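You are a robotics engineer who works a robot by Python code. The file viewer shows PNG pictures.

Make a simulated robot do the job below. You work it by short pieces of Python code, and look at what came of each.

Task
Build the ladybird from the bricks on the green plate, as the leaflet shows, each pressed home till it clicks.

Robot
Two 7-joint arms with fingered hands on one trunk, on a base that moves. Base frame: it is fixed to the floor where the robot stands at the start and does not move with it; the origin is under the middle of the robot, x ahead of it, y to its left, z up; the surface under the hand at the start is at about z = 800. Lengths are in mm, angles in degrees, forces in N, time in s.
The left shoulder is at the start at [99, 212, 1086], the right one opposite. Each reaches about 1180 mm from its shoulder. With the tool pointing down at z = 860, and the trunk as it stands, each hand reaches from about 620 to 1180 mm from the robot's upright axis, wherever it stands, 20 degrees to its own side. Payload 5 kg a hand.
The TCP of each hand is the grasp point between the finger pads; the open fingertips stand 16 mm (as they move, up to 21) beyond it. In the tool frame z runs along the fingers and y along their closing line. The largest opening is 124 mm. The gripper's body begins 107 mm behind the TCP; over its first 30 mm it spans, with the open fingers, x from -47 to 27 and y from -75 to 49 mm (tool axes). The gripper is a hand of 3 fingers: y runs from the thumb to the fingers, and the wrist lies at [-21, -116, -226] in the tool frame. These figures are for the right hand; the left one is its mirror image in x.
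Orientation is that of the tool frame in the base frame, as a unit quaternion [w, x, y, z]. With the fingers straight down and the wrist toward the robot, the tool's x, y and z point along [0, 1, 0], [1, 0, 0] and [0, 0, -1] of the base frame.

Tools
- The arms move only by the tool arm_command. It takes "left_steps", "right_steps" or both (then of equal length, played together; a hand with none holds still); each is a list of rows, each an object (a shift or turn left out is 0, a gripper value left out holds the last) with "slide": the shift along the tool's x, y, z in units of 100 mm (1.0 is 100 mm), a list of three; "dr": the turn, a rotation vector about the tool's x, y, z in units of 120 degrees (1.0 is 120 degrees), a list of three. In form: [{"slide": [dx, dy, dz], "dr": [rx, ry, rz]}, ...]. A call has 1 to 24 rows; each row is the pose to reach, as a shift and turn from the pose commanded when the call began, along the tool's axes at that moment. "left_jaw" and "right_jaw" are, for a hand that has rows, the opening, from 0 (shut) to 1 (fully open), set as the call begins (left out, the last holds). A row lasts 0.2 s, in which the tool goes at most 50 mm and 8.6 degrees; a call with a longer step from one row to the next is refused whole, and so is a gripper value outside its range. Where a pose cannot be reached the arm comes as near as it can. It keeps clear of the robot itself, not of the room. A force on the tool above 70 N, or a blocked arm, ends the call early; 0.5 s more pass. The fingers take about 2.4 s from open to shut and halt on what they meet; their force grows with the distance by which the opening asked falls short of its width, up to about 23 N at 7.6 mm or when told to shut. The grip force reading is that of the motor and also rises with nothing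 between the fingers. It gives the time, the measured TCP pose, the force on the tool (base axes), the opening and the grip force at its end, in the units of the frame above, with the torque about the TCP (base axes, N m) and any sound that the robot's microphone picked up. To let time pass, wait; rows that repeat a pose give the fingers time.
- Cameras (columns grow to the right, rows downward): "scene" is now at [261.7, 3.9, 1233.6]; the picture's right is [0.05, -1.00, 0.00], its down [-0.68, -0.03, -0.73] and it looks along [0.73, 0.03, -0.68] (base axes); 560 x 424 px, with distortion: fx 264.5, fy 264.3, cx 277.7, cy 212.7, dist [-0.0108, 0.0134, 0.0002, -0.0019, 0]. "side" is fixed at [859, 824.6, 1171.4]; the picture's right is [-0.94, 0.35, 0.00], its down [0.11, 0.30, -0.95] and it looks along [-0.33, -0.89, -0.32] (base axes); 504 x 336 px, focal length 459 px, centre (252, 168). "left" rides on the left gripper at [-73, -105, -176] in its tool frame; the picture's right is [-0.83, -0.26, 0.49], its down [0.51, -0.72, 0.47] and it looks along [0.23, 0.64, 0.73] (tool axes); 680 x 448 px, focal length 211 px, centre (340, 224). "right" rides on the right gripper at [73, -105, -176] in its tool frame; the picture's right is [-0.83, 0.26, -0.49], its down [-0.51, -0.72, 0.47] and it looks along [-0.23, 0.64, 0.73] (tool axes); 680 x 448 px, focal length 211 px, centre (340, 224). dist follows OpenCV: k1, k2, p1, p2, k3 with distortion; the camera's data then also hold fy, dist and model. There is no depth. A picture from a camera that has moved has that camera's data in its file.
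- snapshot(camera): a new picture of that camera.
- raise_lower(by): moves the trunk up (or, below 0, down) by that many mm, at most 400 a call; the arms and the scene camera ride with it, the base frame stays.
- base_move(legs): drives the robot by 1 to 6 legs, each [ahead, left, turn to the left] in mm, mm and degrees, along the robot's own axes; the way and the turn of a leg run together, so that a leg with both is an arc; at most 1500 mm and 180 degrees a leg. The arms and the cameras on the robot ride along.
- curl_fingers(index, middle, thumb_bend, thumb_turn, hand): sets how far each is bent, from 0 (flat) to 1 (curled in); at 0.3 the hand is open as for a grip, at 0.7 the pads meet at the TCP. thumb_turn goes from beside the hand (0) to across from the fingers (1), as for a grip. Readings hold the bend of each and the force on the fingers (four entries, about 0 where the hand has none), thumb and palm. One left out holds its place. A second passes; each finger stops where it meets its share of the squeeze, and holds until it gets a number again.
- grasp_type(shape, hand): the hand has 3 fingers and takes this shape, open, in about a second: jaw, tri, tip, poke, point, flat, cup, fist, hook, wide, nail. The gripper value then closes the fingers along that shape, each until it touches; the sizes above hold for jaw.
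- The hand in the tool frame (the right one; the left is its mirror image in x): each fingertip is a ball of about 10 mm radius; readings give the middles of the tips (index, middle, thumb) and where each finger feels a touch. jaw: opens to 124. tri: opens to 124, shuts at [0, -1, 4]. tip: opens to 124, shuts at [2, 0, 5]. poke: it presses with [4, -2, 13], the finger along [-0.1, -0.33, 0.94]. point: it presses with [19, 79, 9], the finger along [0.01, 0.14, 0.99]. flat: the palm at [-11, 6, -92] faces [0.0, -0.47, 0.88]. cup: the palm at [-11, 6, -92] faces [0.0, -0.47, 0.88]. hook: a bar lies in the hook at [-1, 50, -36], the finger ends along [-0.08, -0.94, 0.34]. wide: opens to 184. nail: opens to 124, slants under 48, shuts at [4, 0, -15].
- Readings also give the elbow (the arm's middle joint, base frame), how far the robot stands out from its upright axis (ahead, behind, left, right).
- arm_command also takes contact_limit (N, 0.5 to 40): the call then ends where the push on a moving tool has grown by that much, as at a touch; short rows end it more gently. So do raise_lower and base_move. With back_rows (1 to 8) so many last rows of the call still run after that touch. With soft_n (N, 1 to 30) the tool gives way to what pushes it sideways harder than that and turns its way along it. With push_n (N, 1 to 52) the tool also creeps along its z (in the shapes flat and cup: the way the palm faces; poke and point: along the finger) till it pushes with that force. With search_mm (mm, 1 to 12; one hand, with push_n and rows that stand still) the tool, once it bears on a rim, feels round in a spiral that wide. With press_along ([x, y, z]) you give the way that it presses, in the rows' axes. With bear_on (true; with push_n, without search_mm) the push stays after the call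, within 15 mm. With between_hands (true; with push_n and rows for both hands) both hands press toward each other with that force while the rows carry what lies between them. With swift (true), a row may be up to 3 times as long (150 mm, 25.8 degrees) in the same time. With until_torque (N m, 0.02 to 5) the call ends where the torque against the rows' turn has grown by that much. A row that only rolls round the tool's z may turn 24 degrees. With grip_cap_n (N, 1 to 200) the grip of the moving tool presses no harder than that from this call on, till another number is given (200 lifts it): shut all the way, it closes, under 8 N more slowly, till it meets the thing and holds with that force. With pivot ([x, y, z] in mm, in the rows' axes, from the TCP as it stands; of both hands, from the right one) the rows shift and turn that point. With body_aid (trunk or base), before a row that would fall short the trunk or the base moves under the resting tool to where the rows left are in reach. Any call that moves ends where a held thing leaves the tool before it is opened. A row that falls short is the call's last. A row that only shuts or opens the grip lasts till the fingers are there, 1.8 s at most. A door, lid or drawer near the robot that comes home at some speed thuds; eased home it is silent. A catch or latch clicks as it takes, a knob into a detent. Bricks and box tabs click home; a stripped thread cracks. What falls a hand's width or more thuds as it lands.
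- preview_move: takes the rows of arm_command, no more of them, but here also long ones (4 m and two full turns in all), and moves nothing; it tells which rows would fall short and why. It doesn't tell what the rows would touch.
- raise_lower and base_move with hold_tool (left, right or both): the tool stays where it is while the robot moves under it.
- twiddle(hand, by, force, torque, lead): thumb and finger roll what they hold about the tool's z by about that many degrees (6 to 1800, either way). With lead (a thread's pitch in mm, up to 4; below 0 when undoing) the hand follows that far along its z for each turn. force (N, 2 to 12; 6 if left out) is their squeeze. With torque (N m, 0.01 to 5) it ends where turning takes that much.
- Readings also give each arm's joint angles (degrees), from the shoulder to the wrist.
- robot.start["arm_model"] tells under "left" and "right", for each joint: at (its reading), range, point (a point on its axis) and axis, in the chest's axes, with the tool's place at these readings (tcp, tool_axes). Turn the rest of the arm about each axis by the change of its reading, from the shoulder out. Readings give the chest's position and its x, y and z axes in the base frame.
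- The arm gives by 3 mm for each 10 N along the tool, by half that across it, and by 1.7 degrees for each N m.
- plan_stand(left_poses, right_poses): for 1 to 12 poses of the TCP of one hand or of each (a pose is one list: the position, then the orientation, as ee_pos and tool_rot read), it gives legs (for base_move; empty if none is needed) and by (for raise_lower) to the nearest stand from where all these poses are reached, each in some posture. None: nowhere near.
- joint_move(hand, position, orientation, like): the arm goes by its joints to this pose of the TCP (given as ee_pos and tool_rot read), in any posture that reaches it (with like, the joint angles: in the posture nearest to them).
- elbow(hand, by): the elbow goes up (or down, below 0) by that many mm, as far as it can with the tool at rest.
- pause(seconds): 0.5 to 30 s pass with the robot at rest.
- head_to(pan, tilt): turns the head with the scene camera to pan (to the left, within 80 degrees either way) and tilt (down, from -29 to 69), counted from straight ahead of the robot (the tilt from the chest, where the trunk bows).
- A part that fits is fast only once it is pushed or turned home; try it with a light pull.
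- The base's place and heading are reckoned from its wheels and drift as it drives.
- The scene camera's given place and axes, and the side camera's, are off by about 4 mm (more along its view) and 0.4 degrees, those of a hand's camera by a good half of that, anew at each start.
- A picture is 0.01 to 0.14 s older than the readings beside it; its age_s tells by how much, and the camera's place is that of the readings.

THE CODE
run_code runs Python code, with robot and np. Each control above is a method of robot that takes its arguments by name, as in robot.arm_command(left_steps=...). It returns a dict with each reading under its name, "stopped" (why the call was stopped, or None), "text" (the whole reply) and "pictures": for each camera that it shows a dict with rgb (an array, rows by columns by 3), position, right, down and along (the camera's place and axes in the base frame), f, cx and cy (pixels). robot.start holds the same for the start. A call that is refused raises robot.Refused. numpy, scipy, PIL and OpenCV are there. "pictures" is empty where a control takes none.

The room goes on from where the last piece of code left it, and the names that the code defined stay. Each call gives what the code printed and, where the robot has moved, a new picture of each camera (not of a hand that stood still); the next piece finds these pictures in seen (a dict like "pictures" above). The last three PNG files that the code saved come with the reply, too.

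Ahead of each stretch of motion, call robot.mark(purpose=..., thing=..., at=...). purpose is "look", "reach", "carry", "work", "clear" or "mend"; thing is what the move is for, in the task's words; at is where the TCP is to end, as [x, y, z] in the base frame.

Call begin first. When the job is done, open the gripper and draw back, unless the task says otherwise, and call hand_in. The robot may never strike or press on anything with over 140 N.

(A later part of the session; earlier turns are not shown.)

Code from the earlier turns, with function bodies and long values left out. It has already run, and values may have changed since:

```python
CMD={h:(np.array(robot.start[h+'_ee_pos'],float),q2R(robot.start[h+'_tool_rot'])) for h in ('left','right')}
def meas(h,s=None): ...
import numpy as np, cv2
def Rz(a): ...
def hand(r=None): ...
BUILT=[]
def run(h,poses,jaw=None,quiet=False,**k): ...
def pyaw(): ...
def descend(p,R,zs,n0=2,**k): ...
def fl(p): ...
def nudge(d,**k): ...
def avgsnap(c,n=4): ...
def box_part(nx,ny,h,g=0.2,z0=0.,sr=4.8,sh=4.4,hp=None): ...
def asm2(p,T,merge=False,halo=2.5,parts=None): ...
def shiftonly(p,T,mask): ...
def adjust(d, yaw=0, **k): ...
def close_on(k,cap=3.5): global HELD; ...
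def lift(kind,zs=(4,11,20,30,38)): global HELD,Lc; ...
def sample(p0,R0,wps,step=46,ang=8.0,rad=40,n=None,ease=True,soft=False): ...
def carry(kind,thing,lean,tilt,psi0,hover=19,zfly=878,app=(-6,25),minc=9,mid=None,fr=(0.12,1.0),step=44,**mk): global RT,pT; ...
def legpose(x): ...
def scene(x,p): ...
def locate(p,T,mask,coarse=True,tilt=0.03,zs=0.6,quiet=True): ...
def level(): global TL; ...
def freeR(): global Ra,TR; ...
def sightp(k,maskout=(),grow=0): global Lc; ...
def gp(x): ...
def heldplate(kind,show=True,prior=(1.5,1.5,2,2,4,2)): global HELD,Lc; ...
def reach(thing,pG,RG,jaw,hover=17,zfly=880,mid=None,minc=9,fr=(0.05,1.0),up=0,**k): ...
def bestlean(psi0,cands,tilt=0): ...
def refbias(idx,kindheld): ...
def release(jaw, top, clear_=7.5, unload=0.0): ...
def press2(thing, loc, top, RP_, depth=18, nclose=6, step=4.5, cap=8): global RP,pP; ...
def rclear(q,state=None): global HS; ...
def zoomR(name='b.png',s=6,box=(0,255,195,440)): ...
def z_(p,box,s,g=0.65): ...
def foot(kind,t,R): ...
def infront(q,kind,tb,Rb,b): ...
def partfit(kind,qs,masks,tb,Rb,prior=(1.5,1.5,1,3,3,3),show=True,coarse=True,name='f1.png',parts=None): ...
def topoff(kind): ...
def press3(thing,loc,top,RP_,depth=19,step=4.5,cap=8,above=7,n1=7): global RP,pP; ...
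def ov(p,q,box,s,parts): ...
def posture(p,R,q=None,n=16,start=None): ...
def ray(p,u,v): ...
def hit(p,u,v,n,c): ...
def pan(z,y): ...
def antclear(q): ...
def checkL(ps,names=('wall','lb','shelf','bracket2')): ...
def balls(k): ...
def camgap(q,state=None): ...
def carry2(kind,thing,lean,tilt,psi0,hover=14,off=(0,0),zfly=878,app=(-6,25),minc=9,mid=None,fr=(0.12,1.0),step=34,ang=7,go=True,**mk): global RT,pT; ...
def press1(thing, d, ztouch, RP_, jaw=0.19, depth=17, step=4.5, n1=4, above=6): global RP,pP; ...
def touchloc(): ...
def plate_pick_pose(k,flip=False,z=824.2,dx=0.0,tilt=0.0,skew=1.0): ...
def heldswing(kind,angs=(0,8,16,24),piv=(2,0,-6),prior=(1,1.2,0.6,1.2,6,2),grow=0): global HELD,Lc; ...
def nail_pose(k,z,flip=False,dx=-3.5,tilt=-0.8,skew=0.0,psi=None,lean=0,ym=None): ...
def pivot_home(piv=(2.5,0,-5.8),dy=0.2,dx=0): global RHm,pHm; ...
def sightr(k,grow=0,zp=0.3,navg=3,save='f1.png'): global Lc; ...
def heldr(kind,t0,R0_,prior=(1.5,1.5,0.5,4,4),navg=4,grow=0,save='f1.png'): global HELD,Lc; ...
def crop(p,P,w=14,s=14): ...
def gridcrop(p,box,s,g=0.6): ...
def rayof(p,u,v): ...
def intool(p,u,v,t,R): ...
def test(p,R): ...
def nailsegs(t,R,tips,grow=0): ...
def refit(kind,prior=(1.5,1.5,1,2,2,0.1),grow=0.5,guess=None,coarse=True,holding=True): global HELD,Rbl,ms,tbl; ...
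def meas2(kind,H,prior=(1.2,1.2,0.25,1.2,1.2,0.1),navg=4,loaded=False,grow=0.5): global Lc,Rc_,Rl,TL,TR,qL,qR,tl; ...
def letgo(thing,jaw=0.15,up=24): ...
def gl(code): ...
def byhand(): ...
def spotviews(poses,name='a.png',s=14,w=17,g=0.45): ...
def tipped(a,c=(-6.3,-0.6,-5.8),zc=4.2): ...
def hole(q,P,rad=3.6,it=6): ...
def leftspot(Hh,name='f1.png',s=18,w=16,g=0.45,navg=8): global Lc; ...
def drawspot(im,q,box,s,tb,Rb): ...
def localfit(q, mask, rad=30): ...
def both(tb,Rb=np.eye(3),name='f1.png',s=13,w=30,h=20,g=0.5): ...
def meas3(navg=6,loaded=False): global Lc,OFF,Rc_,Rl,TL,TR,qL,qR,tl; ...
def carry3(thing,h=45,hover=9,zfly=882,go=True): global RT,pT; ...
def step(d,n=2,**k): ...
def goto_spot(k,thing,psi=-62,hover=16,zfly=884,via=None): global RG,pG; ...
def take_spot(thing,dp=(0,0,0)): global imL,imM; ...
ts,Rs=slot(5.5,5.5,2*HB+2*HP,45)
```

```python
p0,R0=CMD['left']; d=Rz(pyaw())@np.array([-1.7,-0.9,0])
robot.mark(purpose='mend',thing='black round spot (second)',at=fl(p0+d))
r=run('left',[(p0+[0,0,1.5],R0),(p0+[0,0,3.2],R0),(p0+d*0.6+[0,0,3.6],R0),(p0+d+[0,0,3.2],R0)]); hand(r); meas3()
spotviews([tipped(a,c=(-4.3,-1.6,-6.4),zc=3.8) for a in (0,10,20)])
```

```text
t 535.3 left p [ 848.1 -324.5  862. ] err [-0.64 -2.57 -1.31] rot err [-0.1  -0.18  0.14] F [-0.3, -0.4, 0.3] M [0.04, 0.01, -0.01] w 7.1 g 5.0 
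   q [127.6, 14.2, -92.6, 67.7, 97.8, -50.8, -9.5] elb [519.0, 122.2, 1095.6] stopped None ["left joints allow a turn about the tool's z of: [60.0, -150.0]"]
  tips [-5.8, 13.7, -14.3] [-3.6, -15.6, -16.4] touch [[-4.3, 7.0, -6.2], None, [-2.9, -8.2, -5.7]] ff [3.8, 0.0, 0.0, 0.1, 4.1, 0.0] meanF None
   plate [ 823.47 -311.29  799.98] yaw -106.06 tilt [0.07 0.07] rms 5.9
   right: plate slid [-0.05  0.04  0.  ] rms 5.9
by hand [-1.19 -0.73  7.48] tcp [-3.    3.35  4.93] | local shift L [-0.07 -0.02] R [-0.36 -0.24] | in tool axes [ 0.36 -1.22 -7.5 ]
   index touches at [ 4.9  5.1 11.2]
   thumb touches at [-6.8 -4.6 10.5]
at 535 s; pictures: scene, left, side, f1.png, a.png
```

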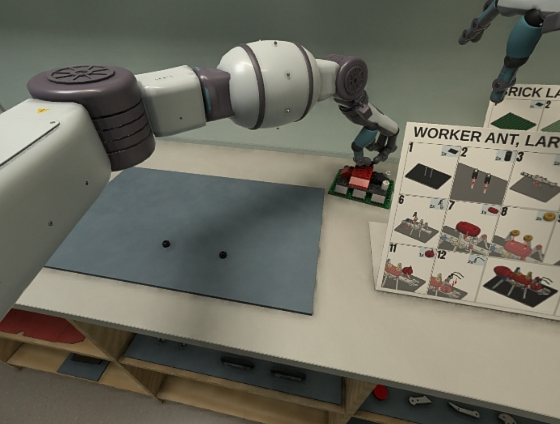

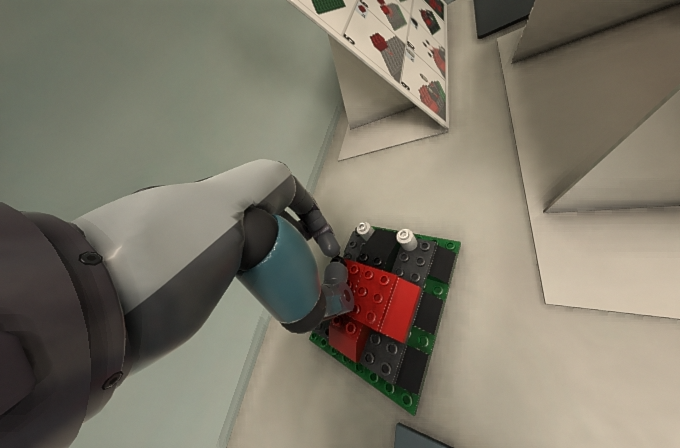

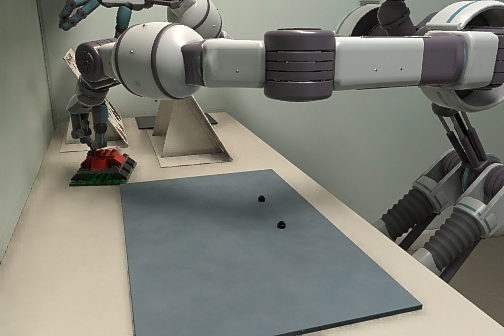

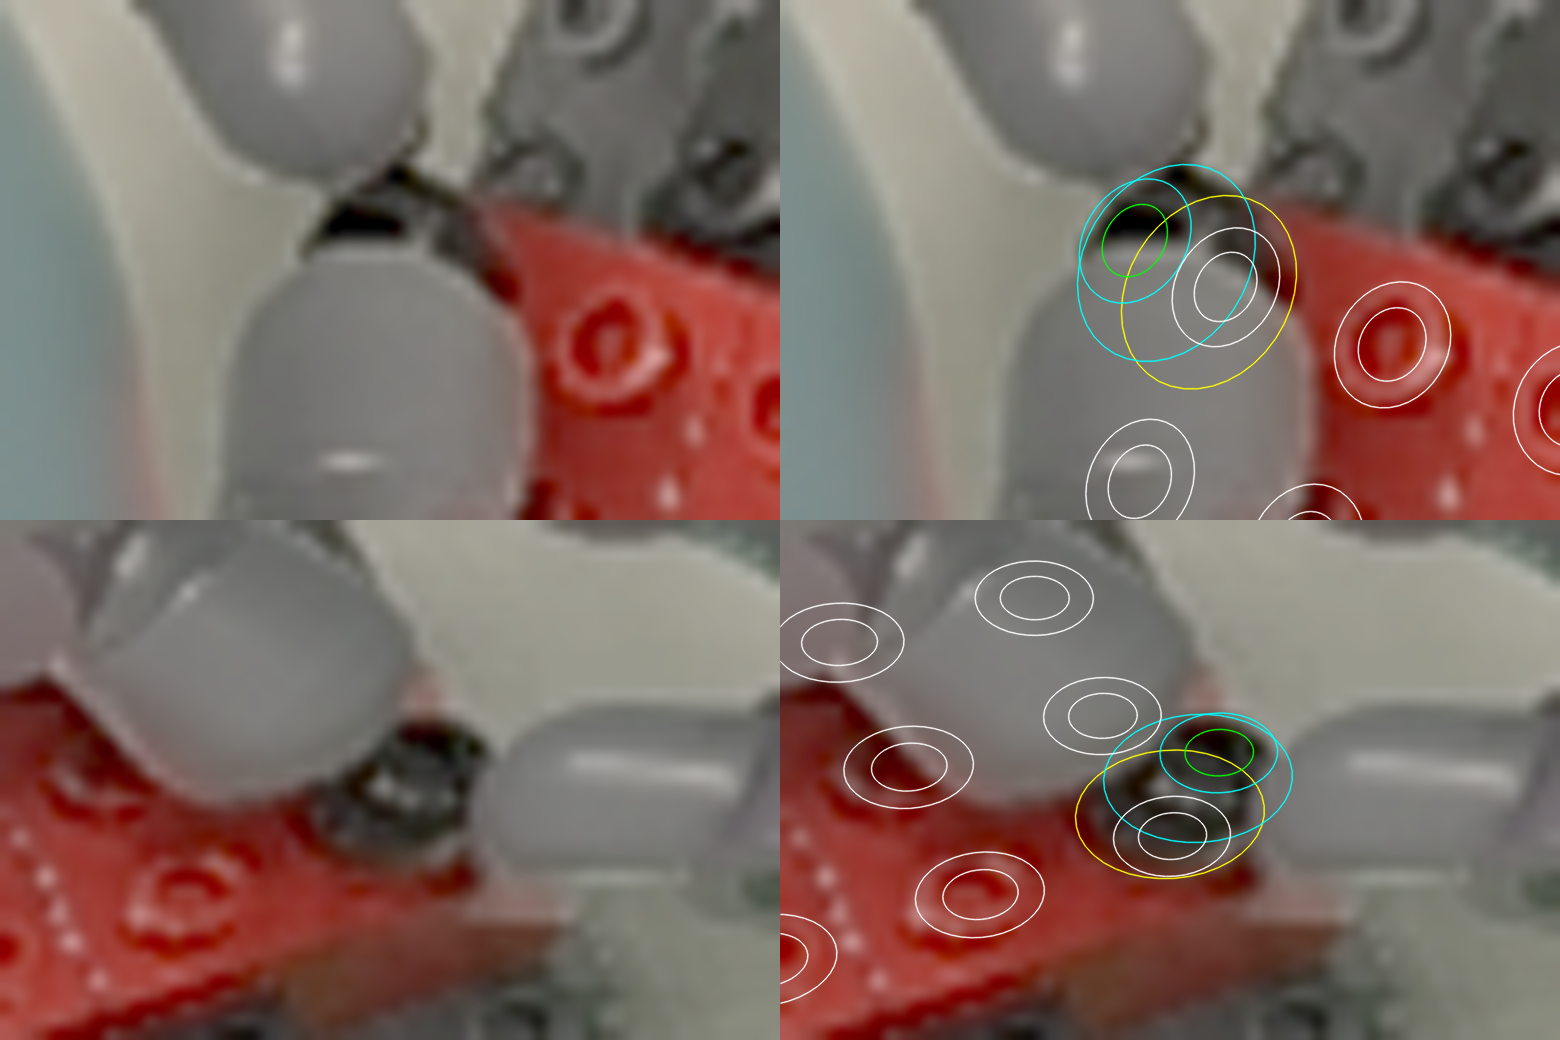

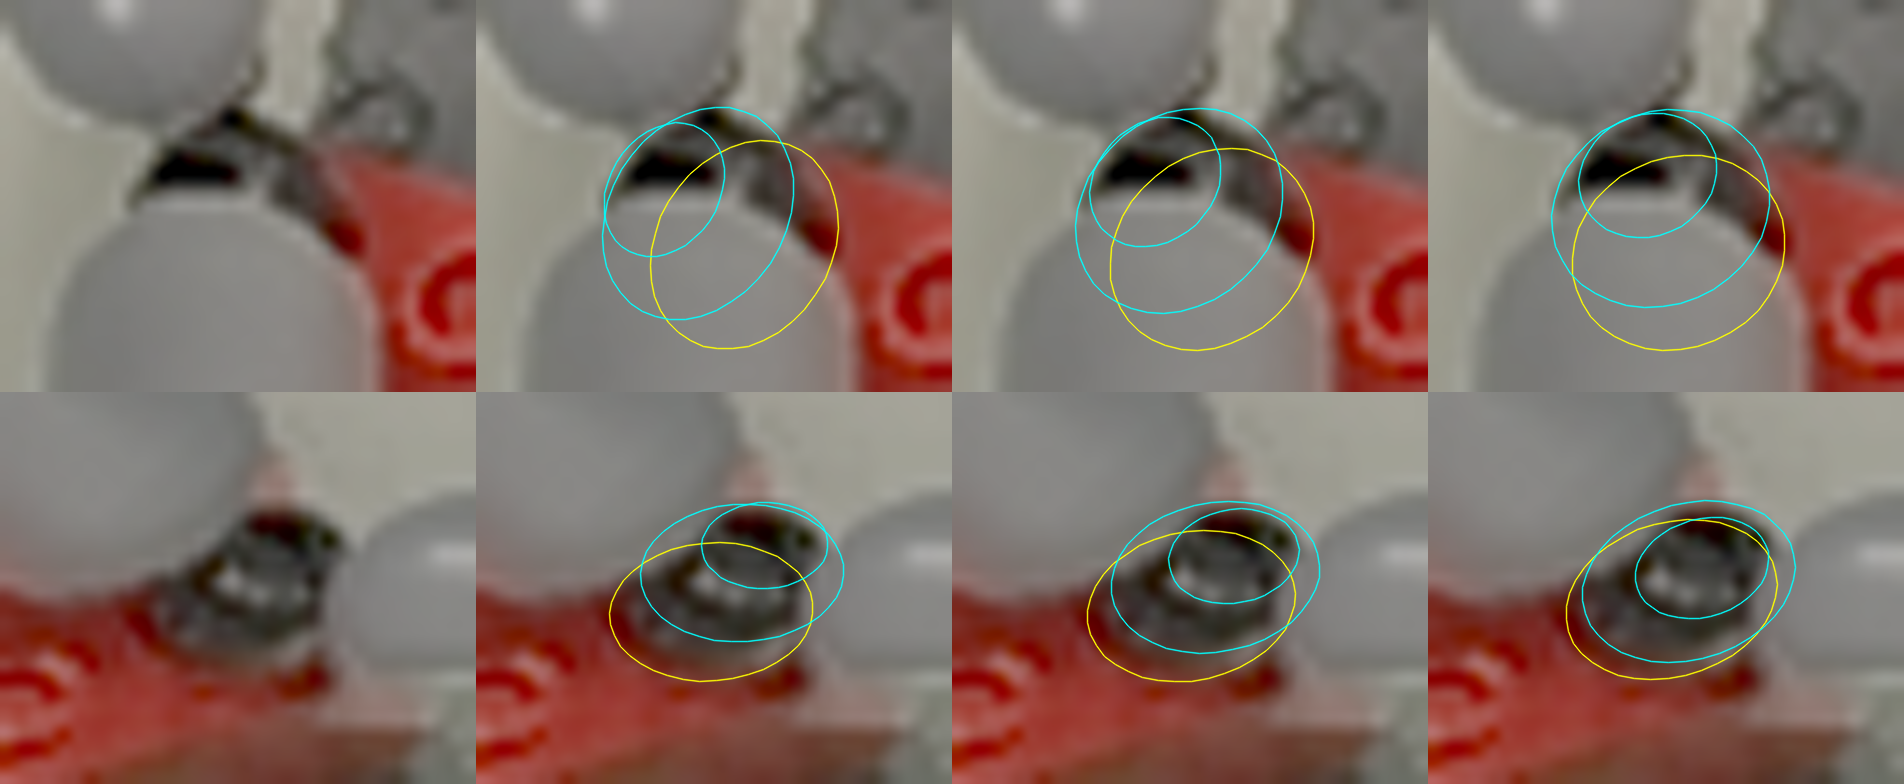

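```python
r=step([0,0,-3.6],3)
```

```text
t 536.0 left p [ 848.2 -323.7  860.4] err [-0.54 -1.77  0.69] rot err [-0.1  -0.17  0.25] F [0.3, 0.6, 3.2] M [-0.01, 0.03, -0.01] w 7.2 g 4.4 
   q [127.4, 14.2, -92.5, 67.7, 97.7, -50.7, -9.5] elb [519.2, 125.6, 1094.6] stopped None ["left joints allow a turn about the tool's z of: [60.0, -150.0]"]
  tips [-5.8, 13.7, -14.3] [-2.5, -16.2, -16.2] touch [[-4.6, 5.7, -6.2], None, [-2.8, -9.7, -6.1]] ff [5.3, 0.0, 0.0, 0.0, 5.3, 0.0] meanF None
   plate [ 823.48 -310.96  799.68] yaw -105.95 tilt [0.08 0.06] rms 5.8
   right: plate slid [ 0.07 -0.03 -0.03] rms 6.0
by hand [-1.2  -0.74  5.23] tcp [-3.    3.33  2.67] | local shift L [-0.11 -0.08] R [-0.49 -0.32] | in tool axes [ 0.34 -1.27 -5.25]
   index touches at [4.2 4.  9. ]
   thumb touches at [-8.  -5.6  8.6]
at 536 s; pictures: scene, side, f1.png
```

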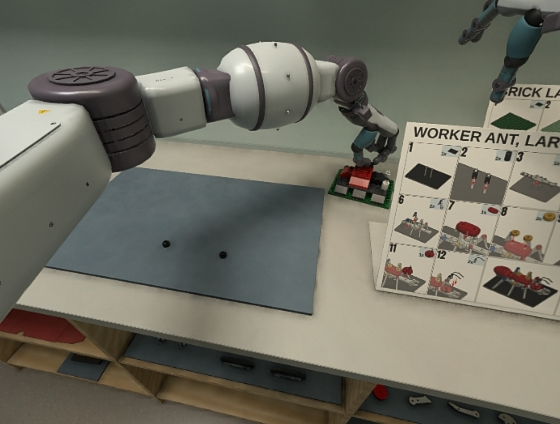

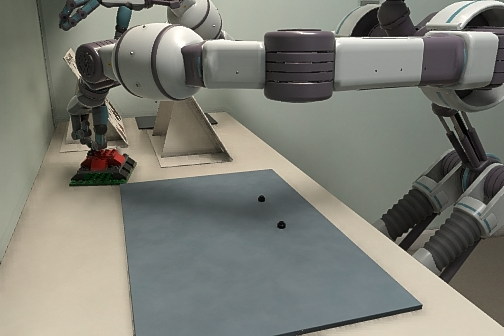

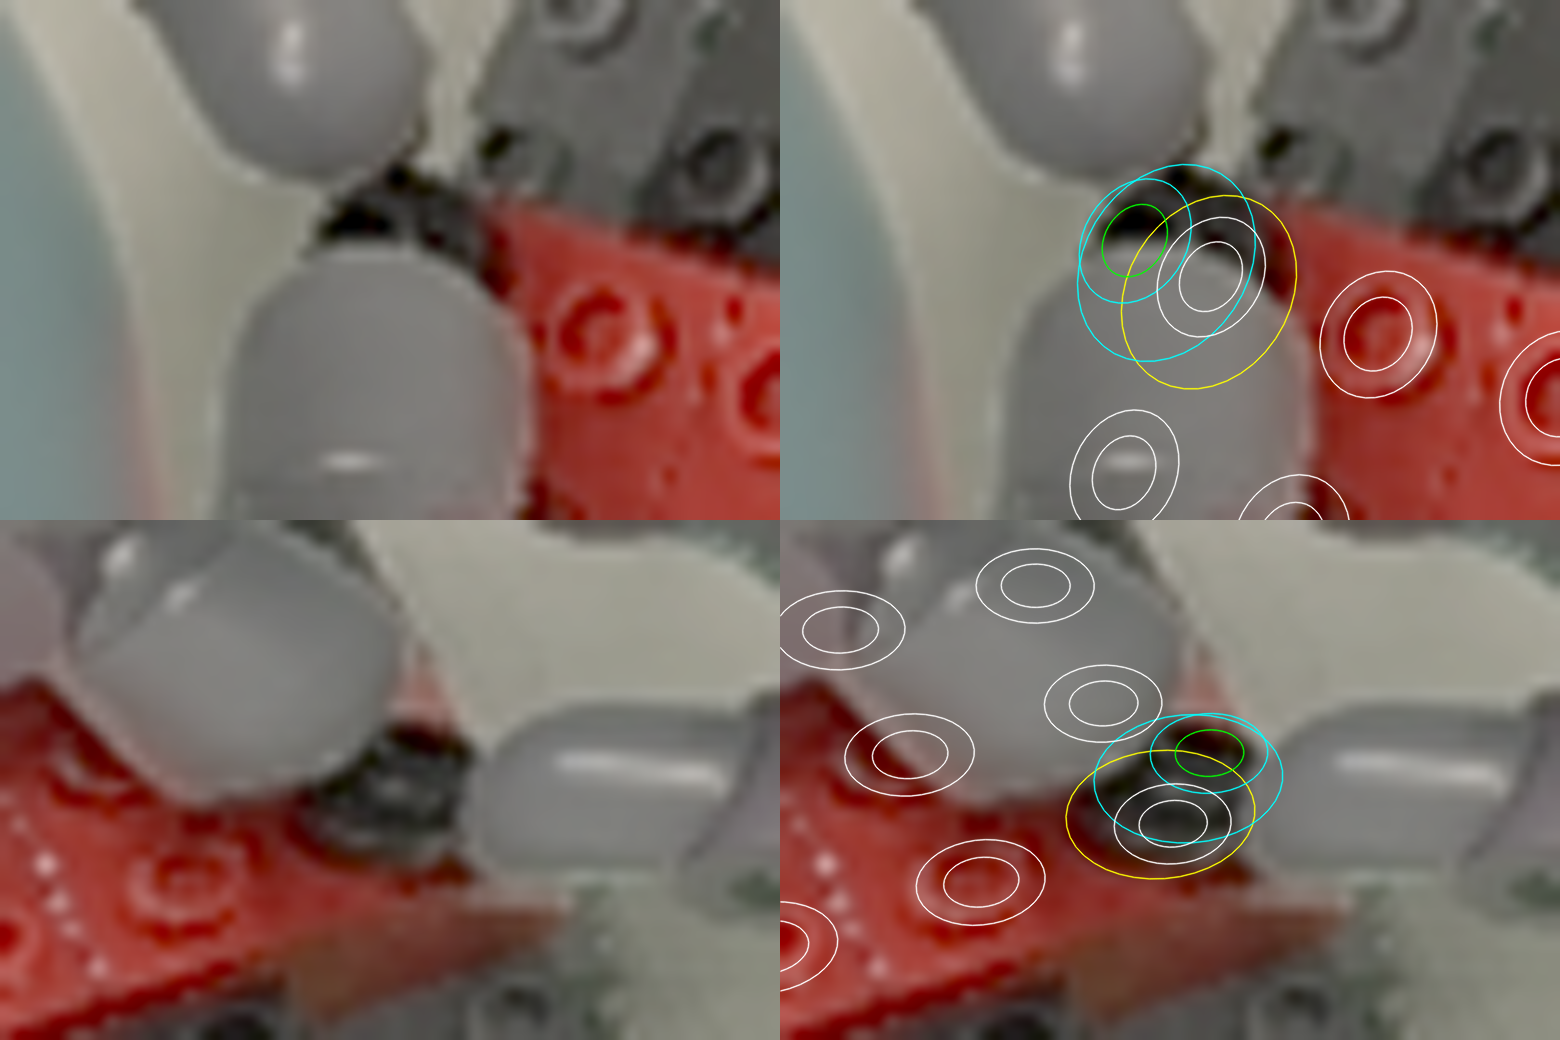

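```python
robot.mark(purpose='work',thing='black round spot (second)',at=fl(meas('left')[0]-[0,0,4]))
r=step([1.15,0.95,-0.2],5,grip_cap_n=11)
```

```text
t 537.1 left p [ 848.  -323.7  860.5] err [-1.34 -0.4   0.99] rot err [-0.24 -0.09  0.25] F [0.5, 0.0, 2.1] M [0.0, 0.0, -0.02] w 7.1 g 11.3 
   q [127.4, 14.2, -92.5, 67.7, 97.7, -50.7, -9.5] elb [519.2, 125.6, 1094.6] stopped None ["left joints allow a turn about the tool's z of: [50.0, -150.0]"]
  tips [-5.8, 13.7, -14.3] [-2.5, -16.2, -16.2] touch [[-3.5, 7.2, -5.4], None, [-2.5, -9.5, -5.9]] ff [10.2, 0.1, 0.0, 0.1, 10.1, 0.0] meanF None
   plate [ 823.59 -311.3   799.68] yaw -105.93 tilt [0.11 0.09] rms 5.9
   right: plate slid [-0.02 -0.01 -0.  ] rms 5.9
by hand [-1.09 -0.87  5.23] tcp [-2.9   3.21  2.68] | local shift L [-0.05 -0.11] R [-0.5  -0.35] | in tool axes [ 0.17 -1.29 -5.26]
   index touches at [4.6 5.7 8.2]
   thumb touches at [-7.9 -5.4  8.4]
at 537 s; pictures: scene, side, f1.png
```

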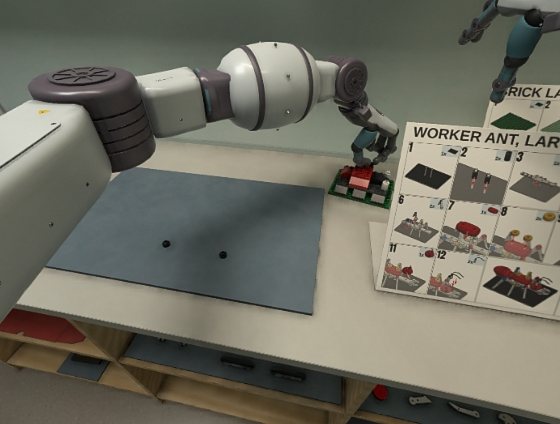

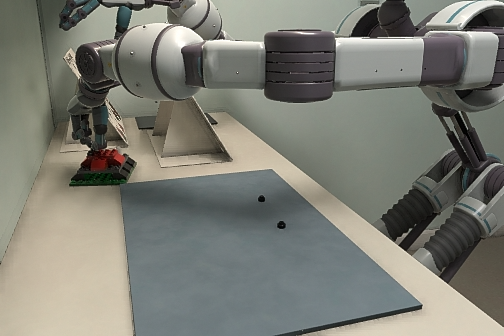

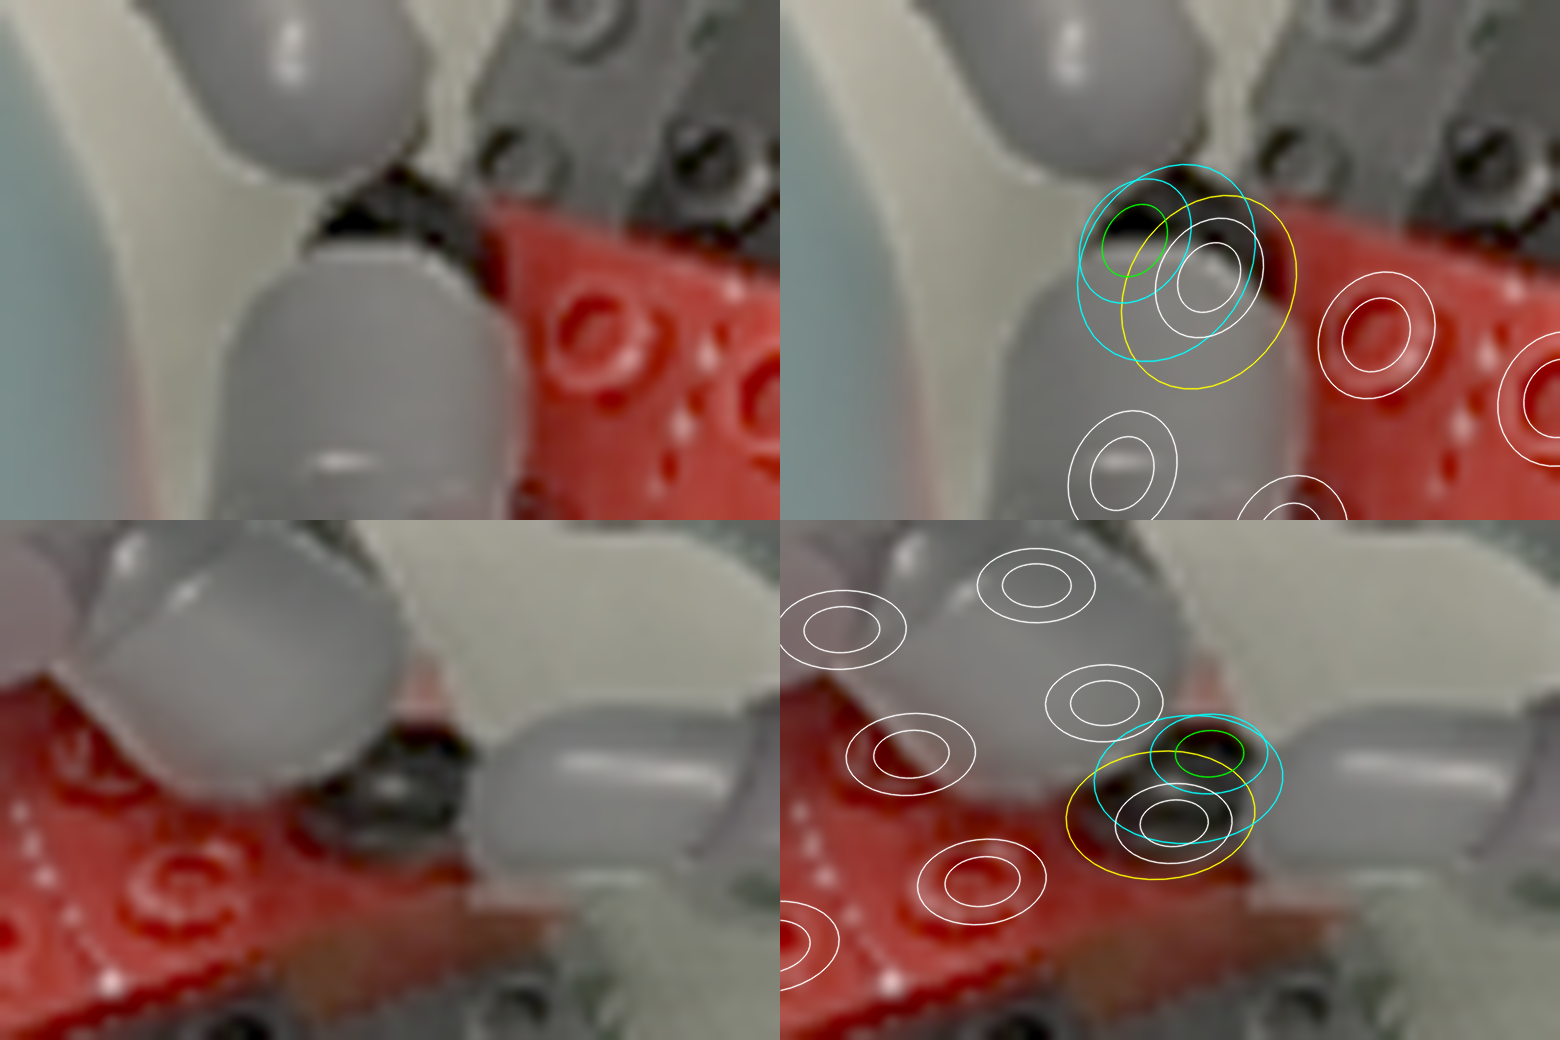

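```python
r=step([0.7,0.7,0],3)
```

```text
t 537.8 left p [ 849.7 -324.9  860.3] err [-0.12 -0.73  0.79] rot err [-0.13 -0.06  0.13] F [-0.1, 0.5, 0.7] M [-0.04, 0.0, -0.01] w 6.5 g 10.7 
   q [127.3, 14.0, -92.5, 67.3, 97.7, -50.8, -9.7] elb [519.4, 124.3, 1094.3] stopped None ["left joints allow a turn about the tool's z of: [60.0, -150.0]"]
  tips [-5.9, 12.9, -13.7] [-2.5, -16.2, -16.2] touch [[-2.8, 7.5, -5.5], None, [-2.9, -9.0, -5.6]] ff [9.3, 0.0, 0.0, 0.1, 9.9, 0.0] meanF None
   plate [ 824.45 -311.42  800.05] yaw -105.96 tilt [0.11 0.13] rms 5.8
   right: plate slid [0.28 0.66 0.1 ] rms 5.8
by hand [-0.09 -0.09  4.54] tcp [-1.9   3.98  1.98] | local shift L [-0.01 -0.03] R [-0.33 -0.16] | in tool axes [ 0.02 -0.05 -4.54]
   index touches at [5.3 7.2 7.6]
   thumb touches at [-6.3 -4.5  7.4]
at 538 s; pictures: scene, side, f1.png
```

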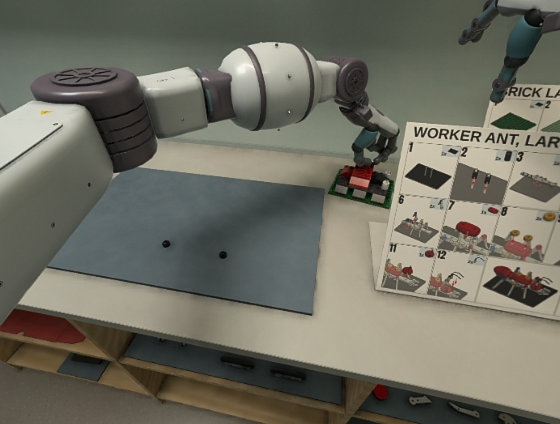

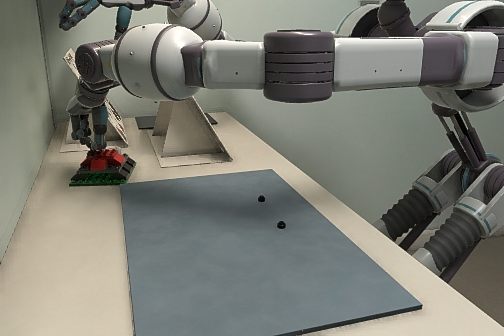

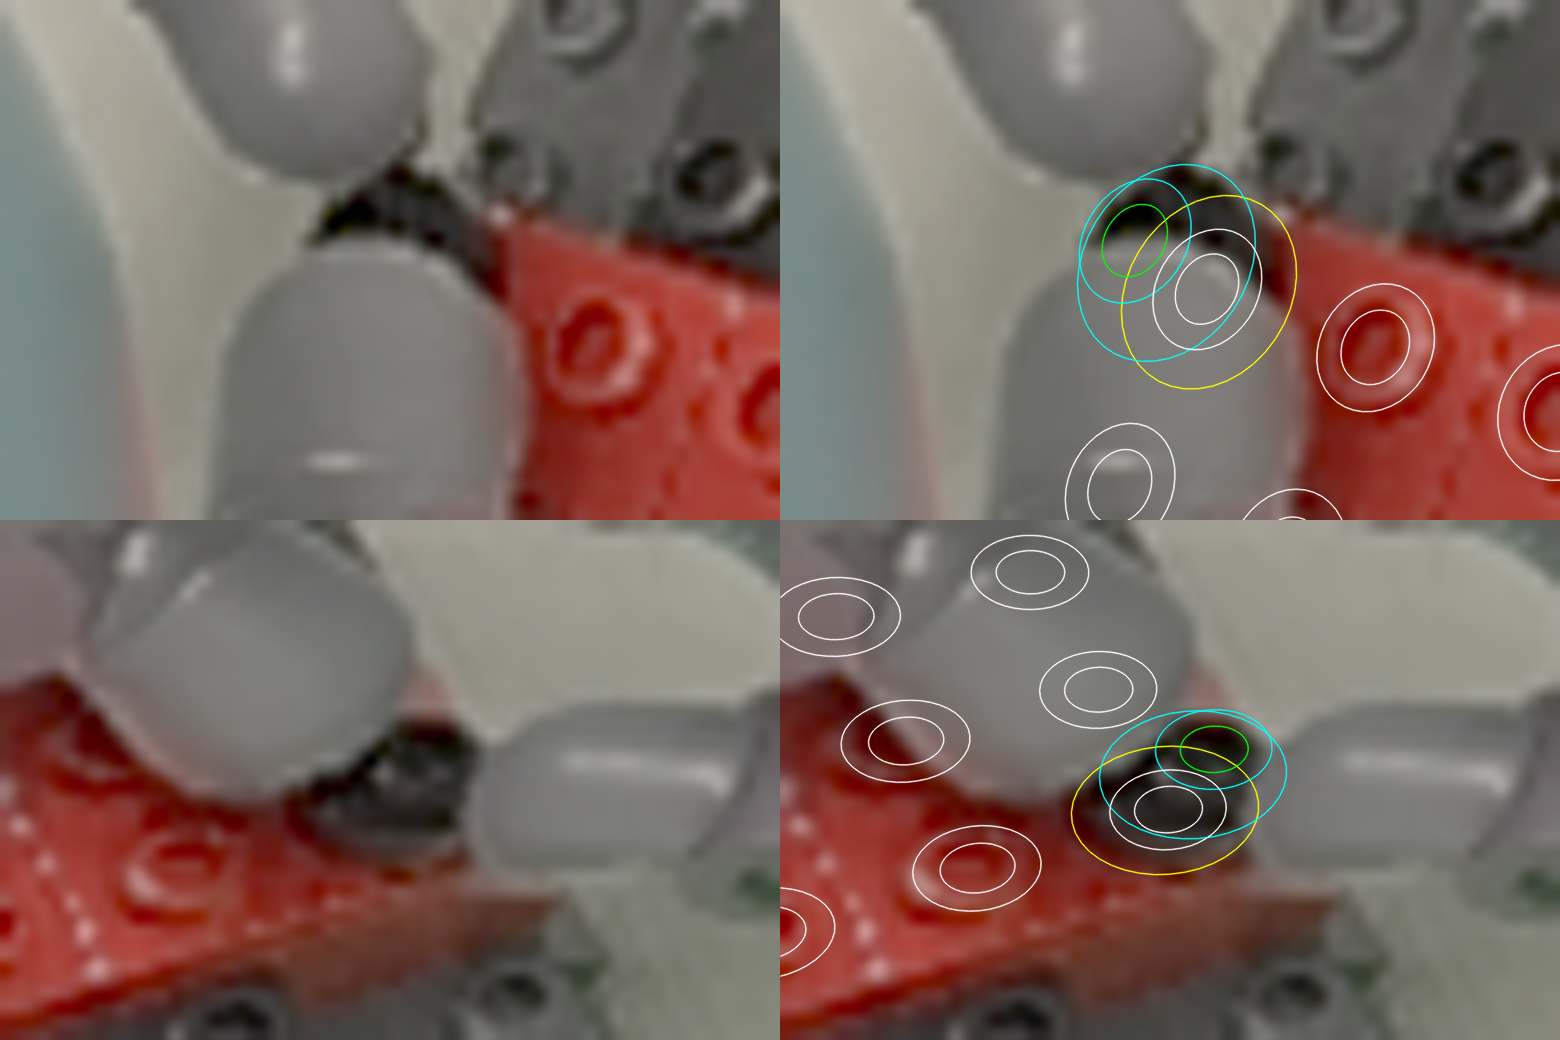

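```python
p0,R0=CMD['left']
r=run('left',[(p0-[0,0,z],R0) for z in (1,2.5,4.5,6.5,8.5,10.5)],grip_cap_n=12); hand(r); meas3(loaded=True)
```

```text
t 539.5 left p [ 850.3 -325.9  855.7] err [ 0.48 -1.73  6.69] rot err [-0.32 -0.23  0.25] F [-2.2, 1.8, 12.1] M [0.03, 0.04, -0.01] w 8.0 g 12.0 
   q [127.1, 13.8, -93.3, 66.9, 98.2, -49.8, -10.1] elb [515.9, 125.7, 1095.2] stopped None ["left joints allow a turn about the tool's z of: [50.0, -150.0]", 'heard: click']
  tips [-7.1, 13.3, -13.3] [-2.5, -16.2, -16.2] touch [[-3.1, 6.6, -7.5], None, [-2.5, -10.9, -6.5]] ff [13.2, 0.1, 0.0, 0.1, 18.8, 0.0] meanF None
   plate [ 825.16 -312.32  799.62] yaw -105.92 tilt [0.08 0.1 ] rms 5.9
   right: plate slid [-0.51 -0.08 -0.06] rms 5.8
by hand [ 0.05 -0.04  0.77] tcp [-1.75  4.04 -1.78] | local shift L [-0.02 -0.  ] R [-0.38 -0.29] | in tool axes [-0.06  0.02 -0.77]
   index touches at [5.  6.4 5.8]
   thumb touches at [-7.8 -5.5  4.5]
at 539 s; pictures: scene, left, side, f1.png
```

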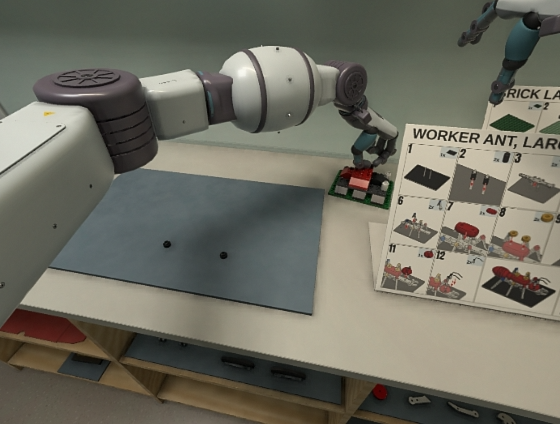

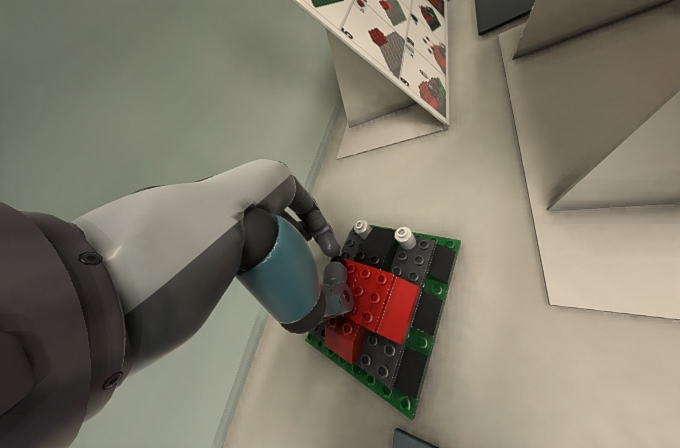

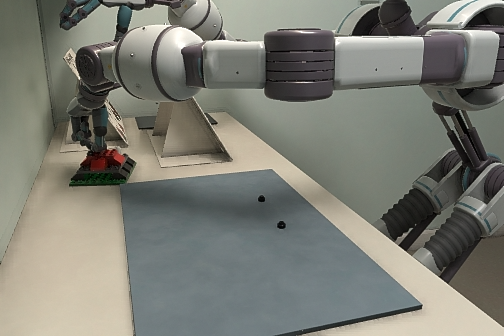

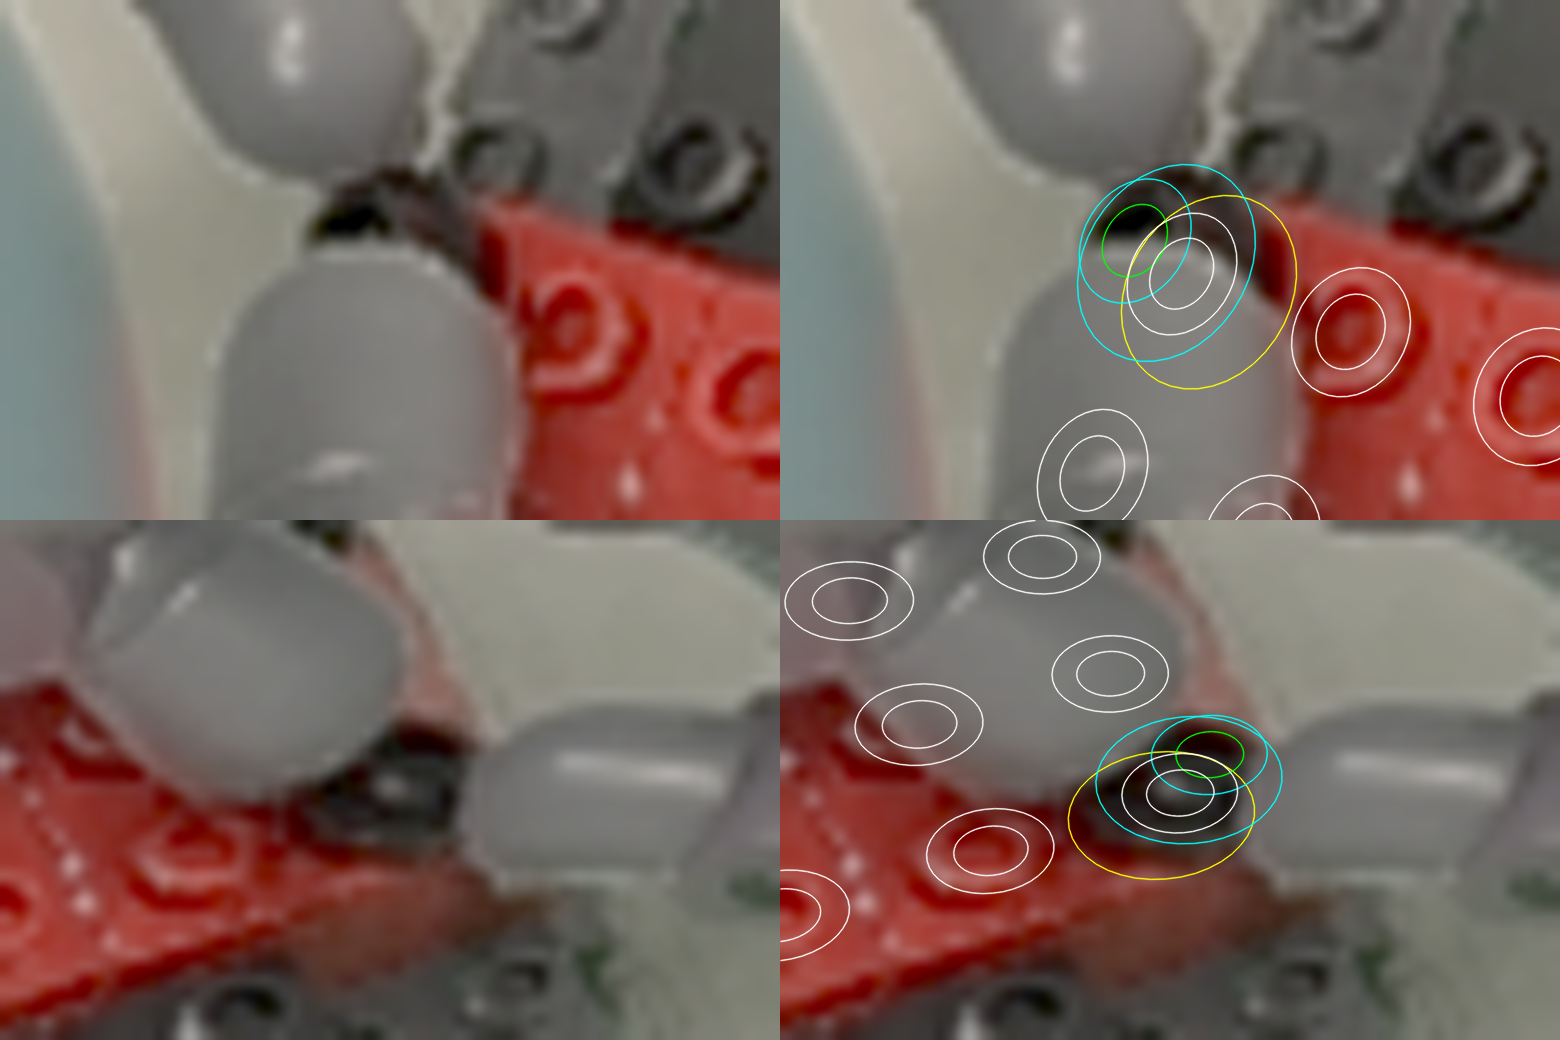

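```python
BUILT.append(('spot',ts.copy(),Rs.copy()))
r=letgo('black round spot (second)',jaw=0.12,up=22)
if not r['stopped']: r=goto_spot('spot3','black round spot (third)',via=(775,-215),hover=18,zfly=888)
```

```text
t 540.1 left p [ 850.5 -326.   856.2] err [ 0.68 -1.83 -0.5 ] rot err [-0.07 -0.29  0.14] F [0.0, 0.2, 0.5] M [0.0, 0.01, -0.02] w 6.8 g 11.5 
   q [127.2, 13.9, -93.1, 67.2, 98.0, -50.2, -9.8] elb [520.4, 124.3, 1095.5] stopped None ["left joints allow a turn about the tool's z of: [50.0, -150.0]"]
t 542.2 left p [ 850.3 -324.4  879. ] err [ 0.48 -0.23  0.3 ] rot err [-0.16 -0.43  0.25] F [0.3, 1.0, -0.6] M [-0.01, 0.03, -0.01] w 15.1 g 0.2 
   q [128.2, 13.9, -92.0, 67.0, 98.3, -51.7, -9.8] elb [516.7, 122.0, 1105.7] stopped None ["left joints allow a turn about the tool's z of: [50.0, -150.0]"]
  tips [-5.3, 17.5, -14.2] [-3.6, -18.0, -16.0] touch None ff [0.0, 0.1, 0.0, 0.1, 0.1, 0.0] meanF None
16 rows {'lb': (170, 5), 'wall': (92, 2), 'shelf': (182, 14), 'bracket2': (167, 15), 'ant': (55, 9)} right arm 145 elbow z 1091 q [128.  70. -98. 129.  88. -47.  -2.] q6max 52 ikerr 0.1
t 545.8 left p [533.2  -0.2 822.7] err [-1.28 -0.87 -0.3 ] rot err [ 0.09 -0.01  0.24] F [0.7, 0.2, 0.0] M [0.03, -0.05, -0.01] w 29.8 g 0.1 
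   q [129.0, 69.5, -98.9, 129.7, 87.8, -46.9, -1.8] elb [249.4, 480.8, 1092.3] stopped None ["left joints allow a turn about the tool's z of: [190.0, -140.0]"]
  tips [-3.9, 25.2, -14.1] [-2.7, -25.3, -16.8] touch None ff [0.1, 0.1, 0.1, 0.0, 0.1, 0.0] meanF None
spot3 [534.02  -0.12 807.07] +- [0.2  0.16 0.28] was [531.5  -0.5] rms 4.3 tool-cmd [-0.61 -0.5  -0.21] in tool [-0.03  0.12 15.73]
at 546 s; pictures: scene, left, side, f1.png
```

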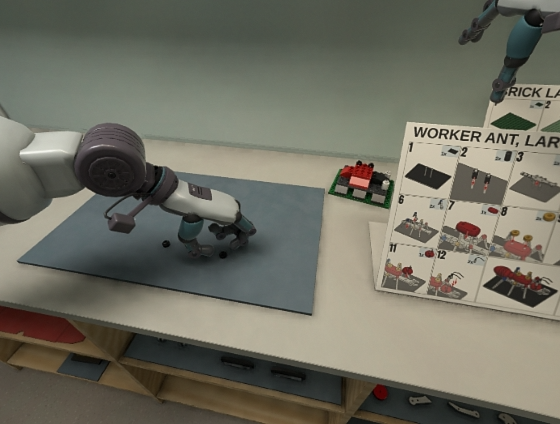

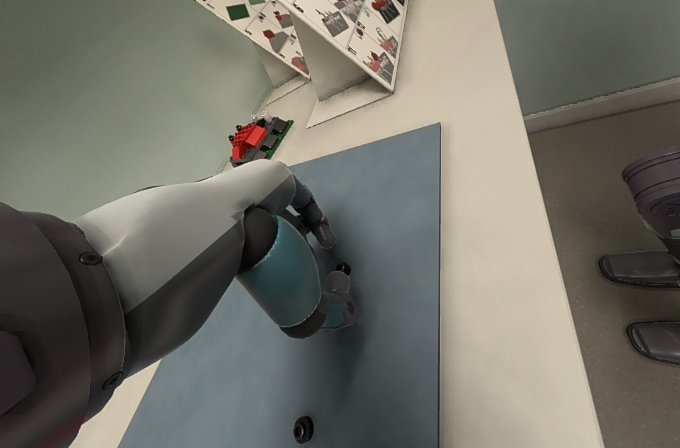

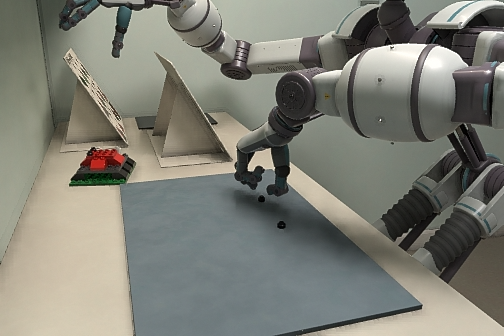

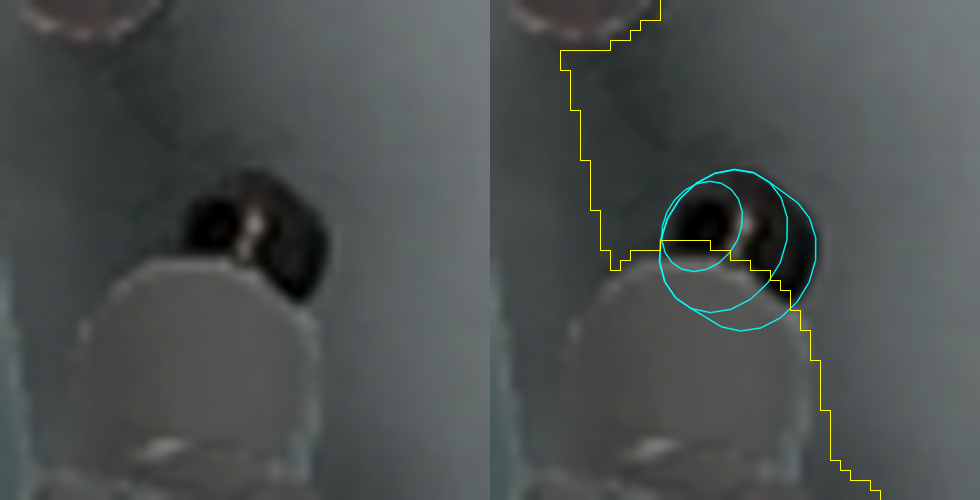

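```python
pG,RG=nail_pose('spot3',805.3,psi=-62,dx=-2.9,ym=-0.5)
r=descend(pG-np.array([-0.4,-0.7,-0.5]),RG,[13,7.5,3.2,0.8,0],jaw=0.15); imO=leftspot((-3,0,-2.2),name='a.png')
```

```text
t 547.3 left p [536.1   0.3 804.8] err [-1.14 -1.14 -1.  ] rot err [0.18 0.13 0.24] F [1.1, -0.1, 0.7] M [-0.04, 0.0, 0.02] w 19.6 g 0.1 
   q [127.3, 69.0, -99.3, 128.9, 86.3, -45.7, -1.9] elb [254.2, 478.1, 1081.8] stopped None ["left joints allow a turn about the tool's z of: [190.0, -150.0]"]
  tips [-4.9, 20.1, -13.5] [-3.0, -21.3, -17.2] touch None ff [0.1, 0.0, 0.0, 0.0, 0.1, 0.0] meanF None
  above target [-1.14 -1.14 -1.  ]
hole px [333.63 261.38] in tool at z -13.0 : [ -3.74  -1.5  -13.  ]
at 547 s; pictures: scene, left, side, a.png
```

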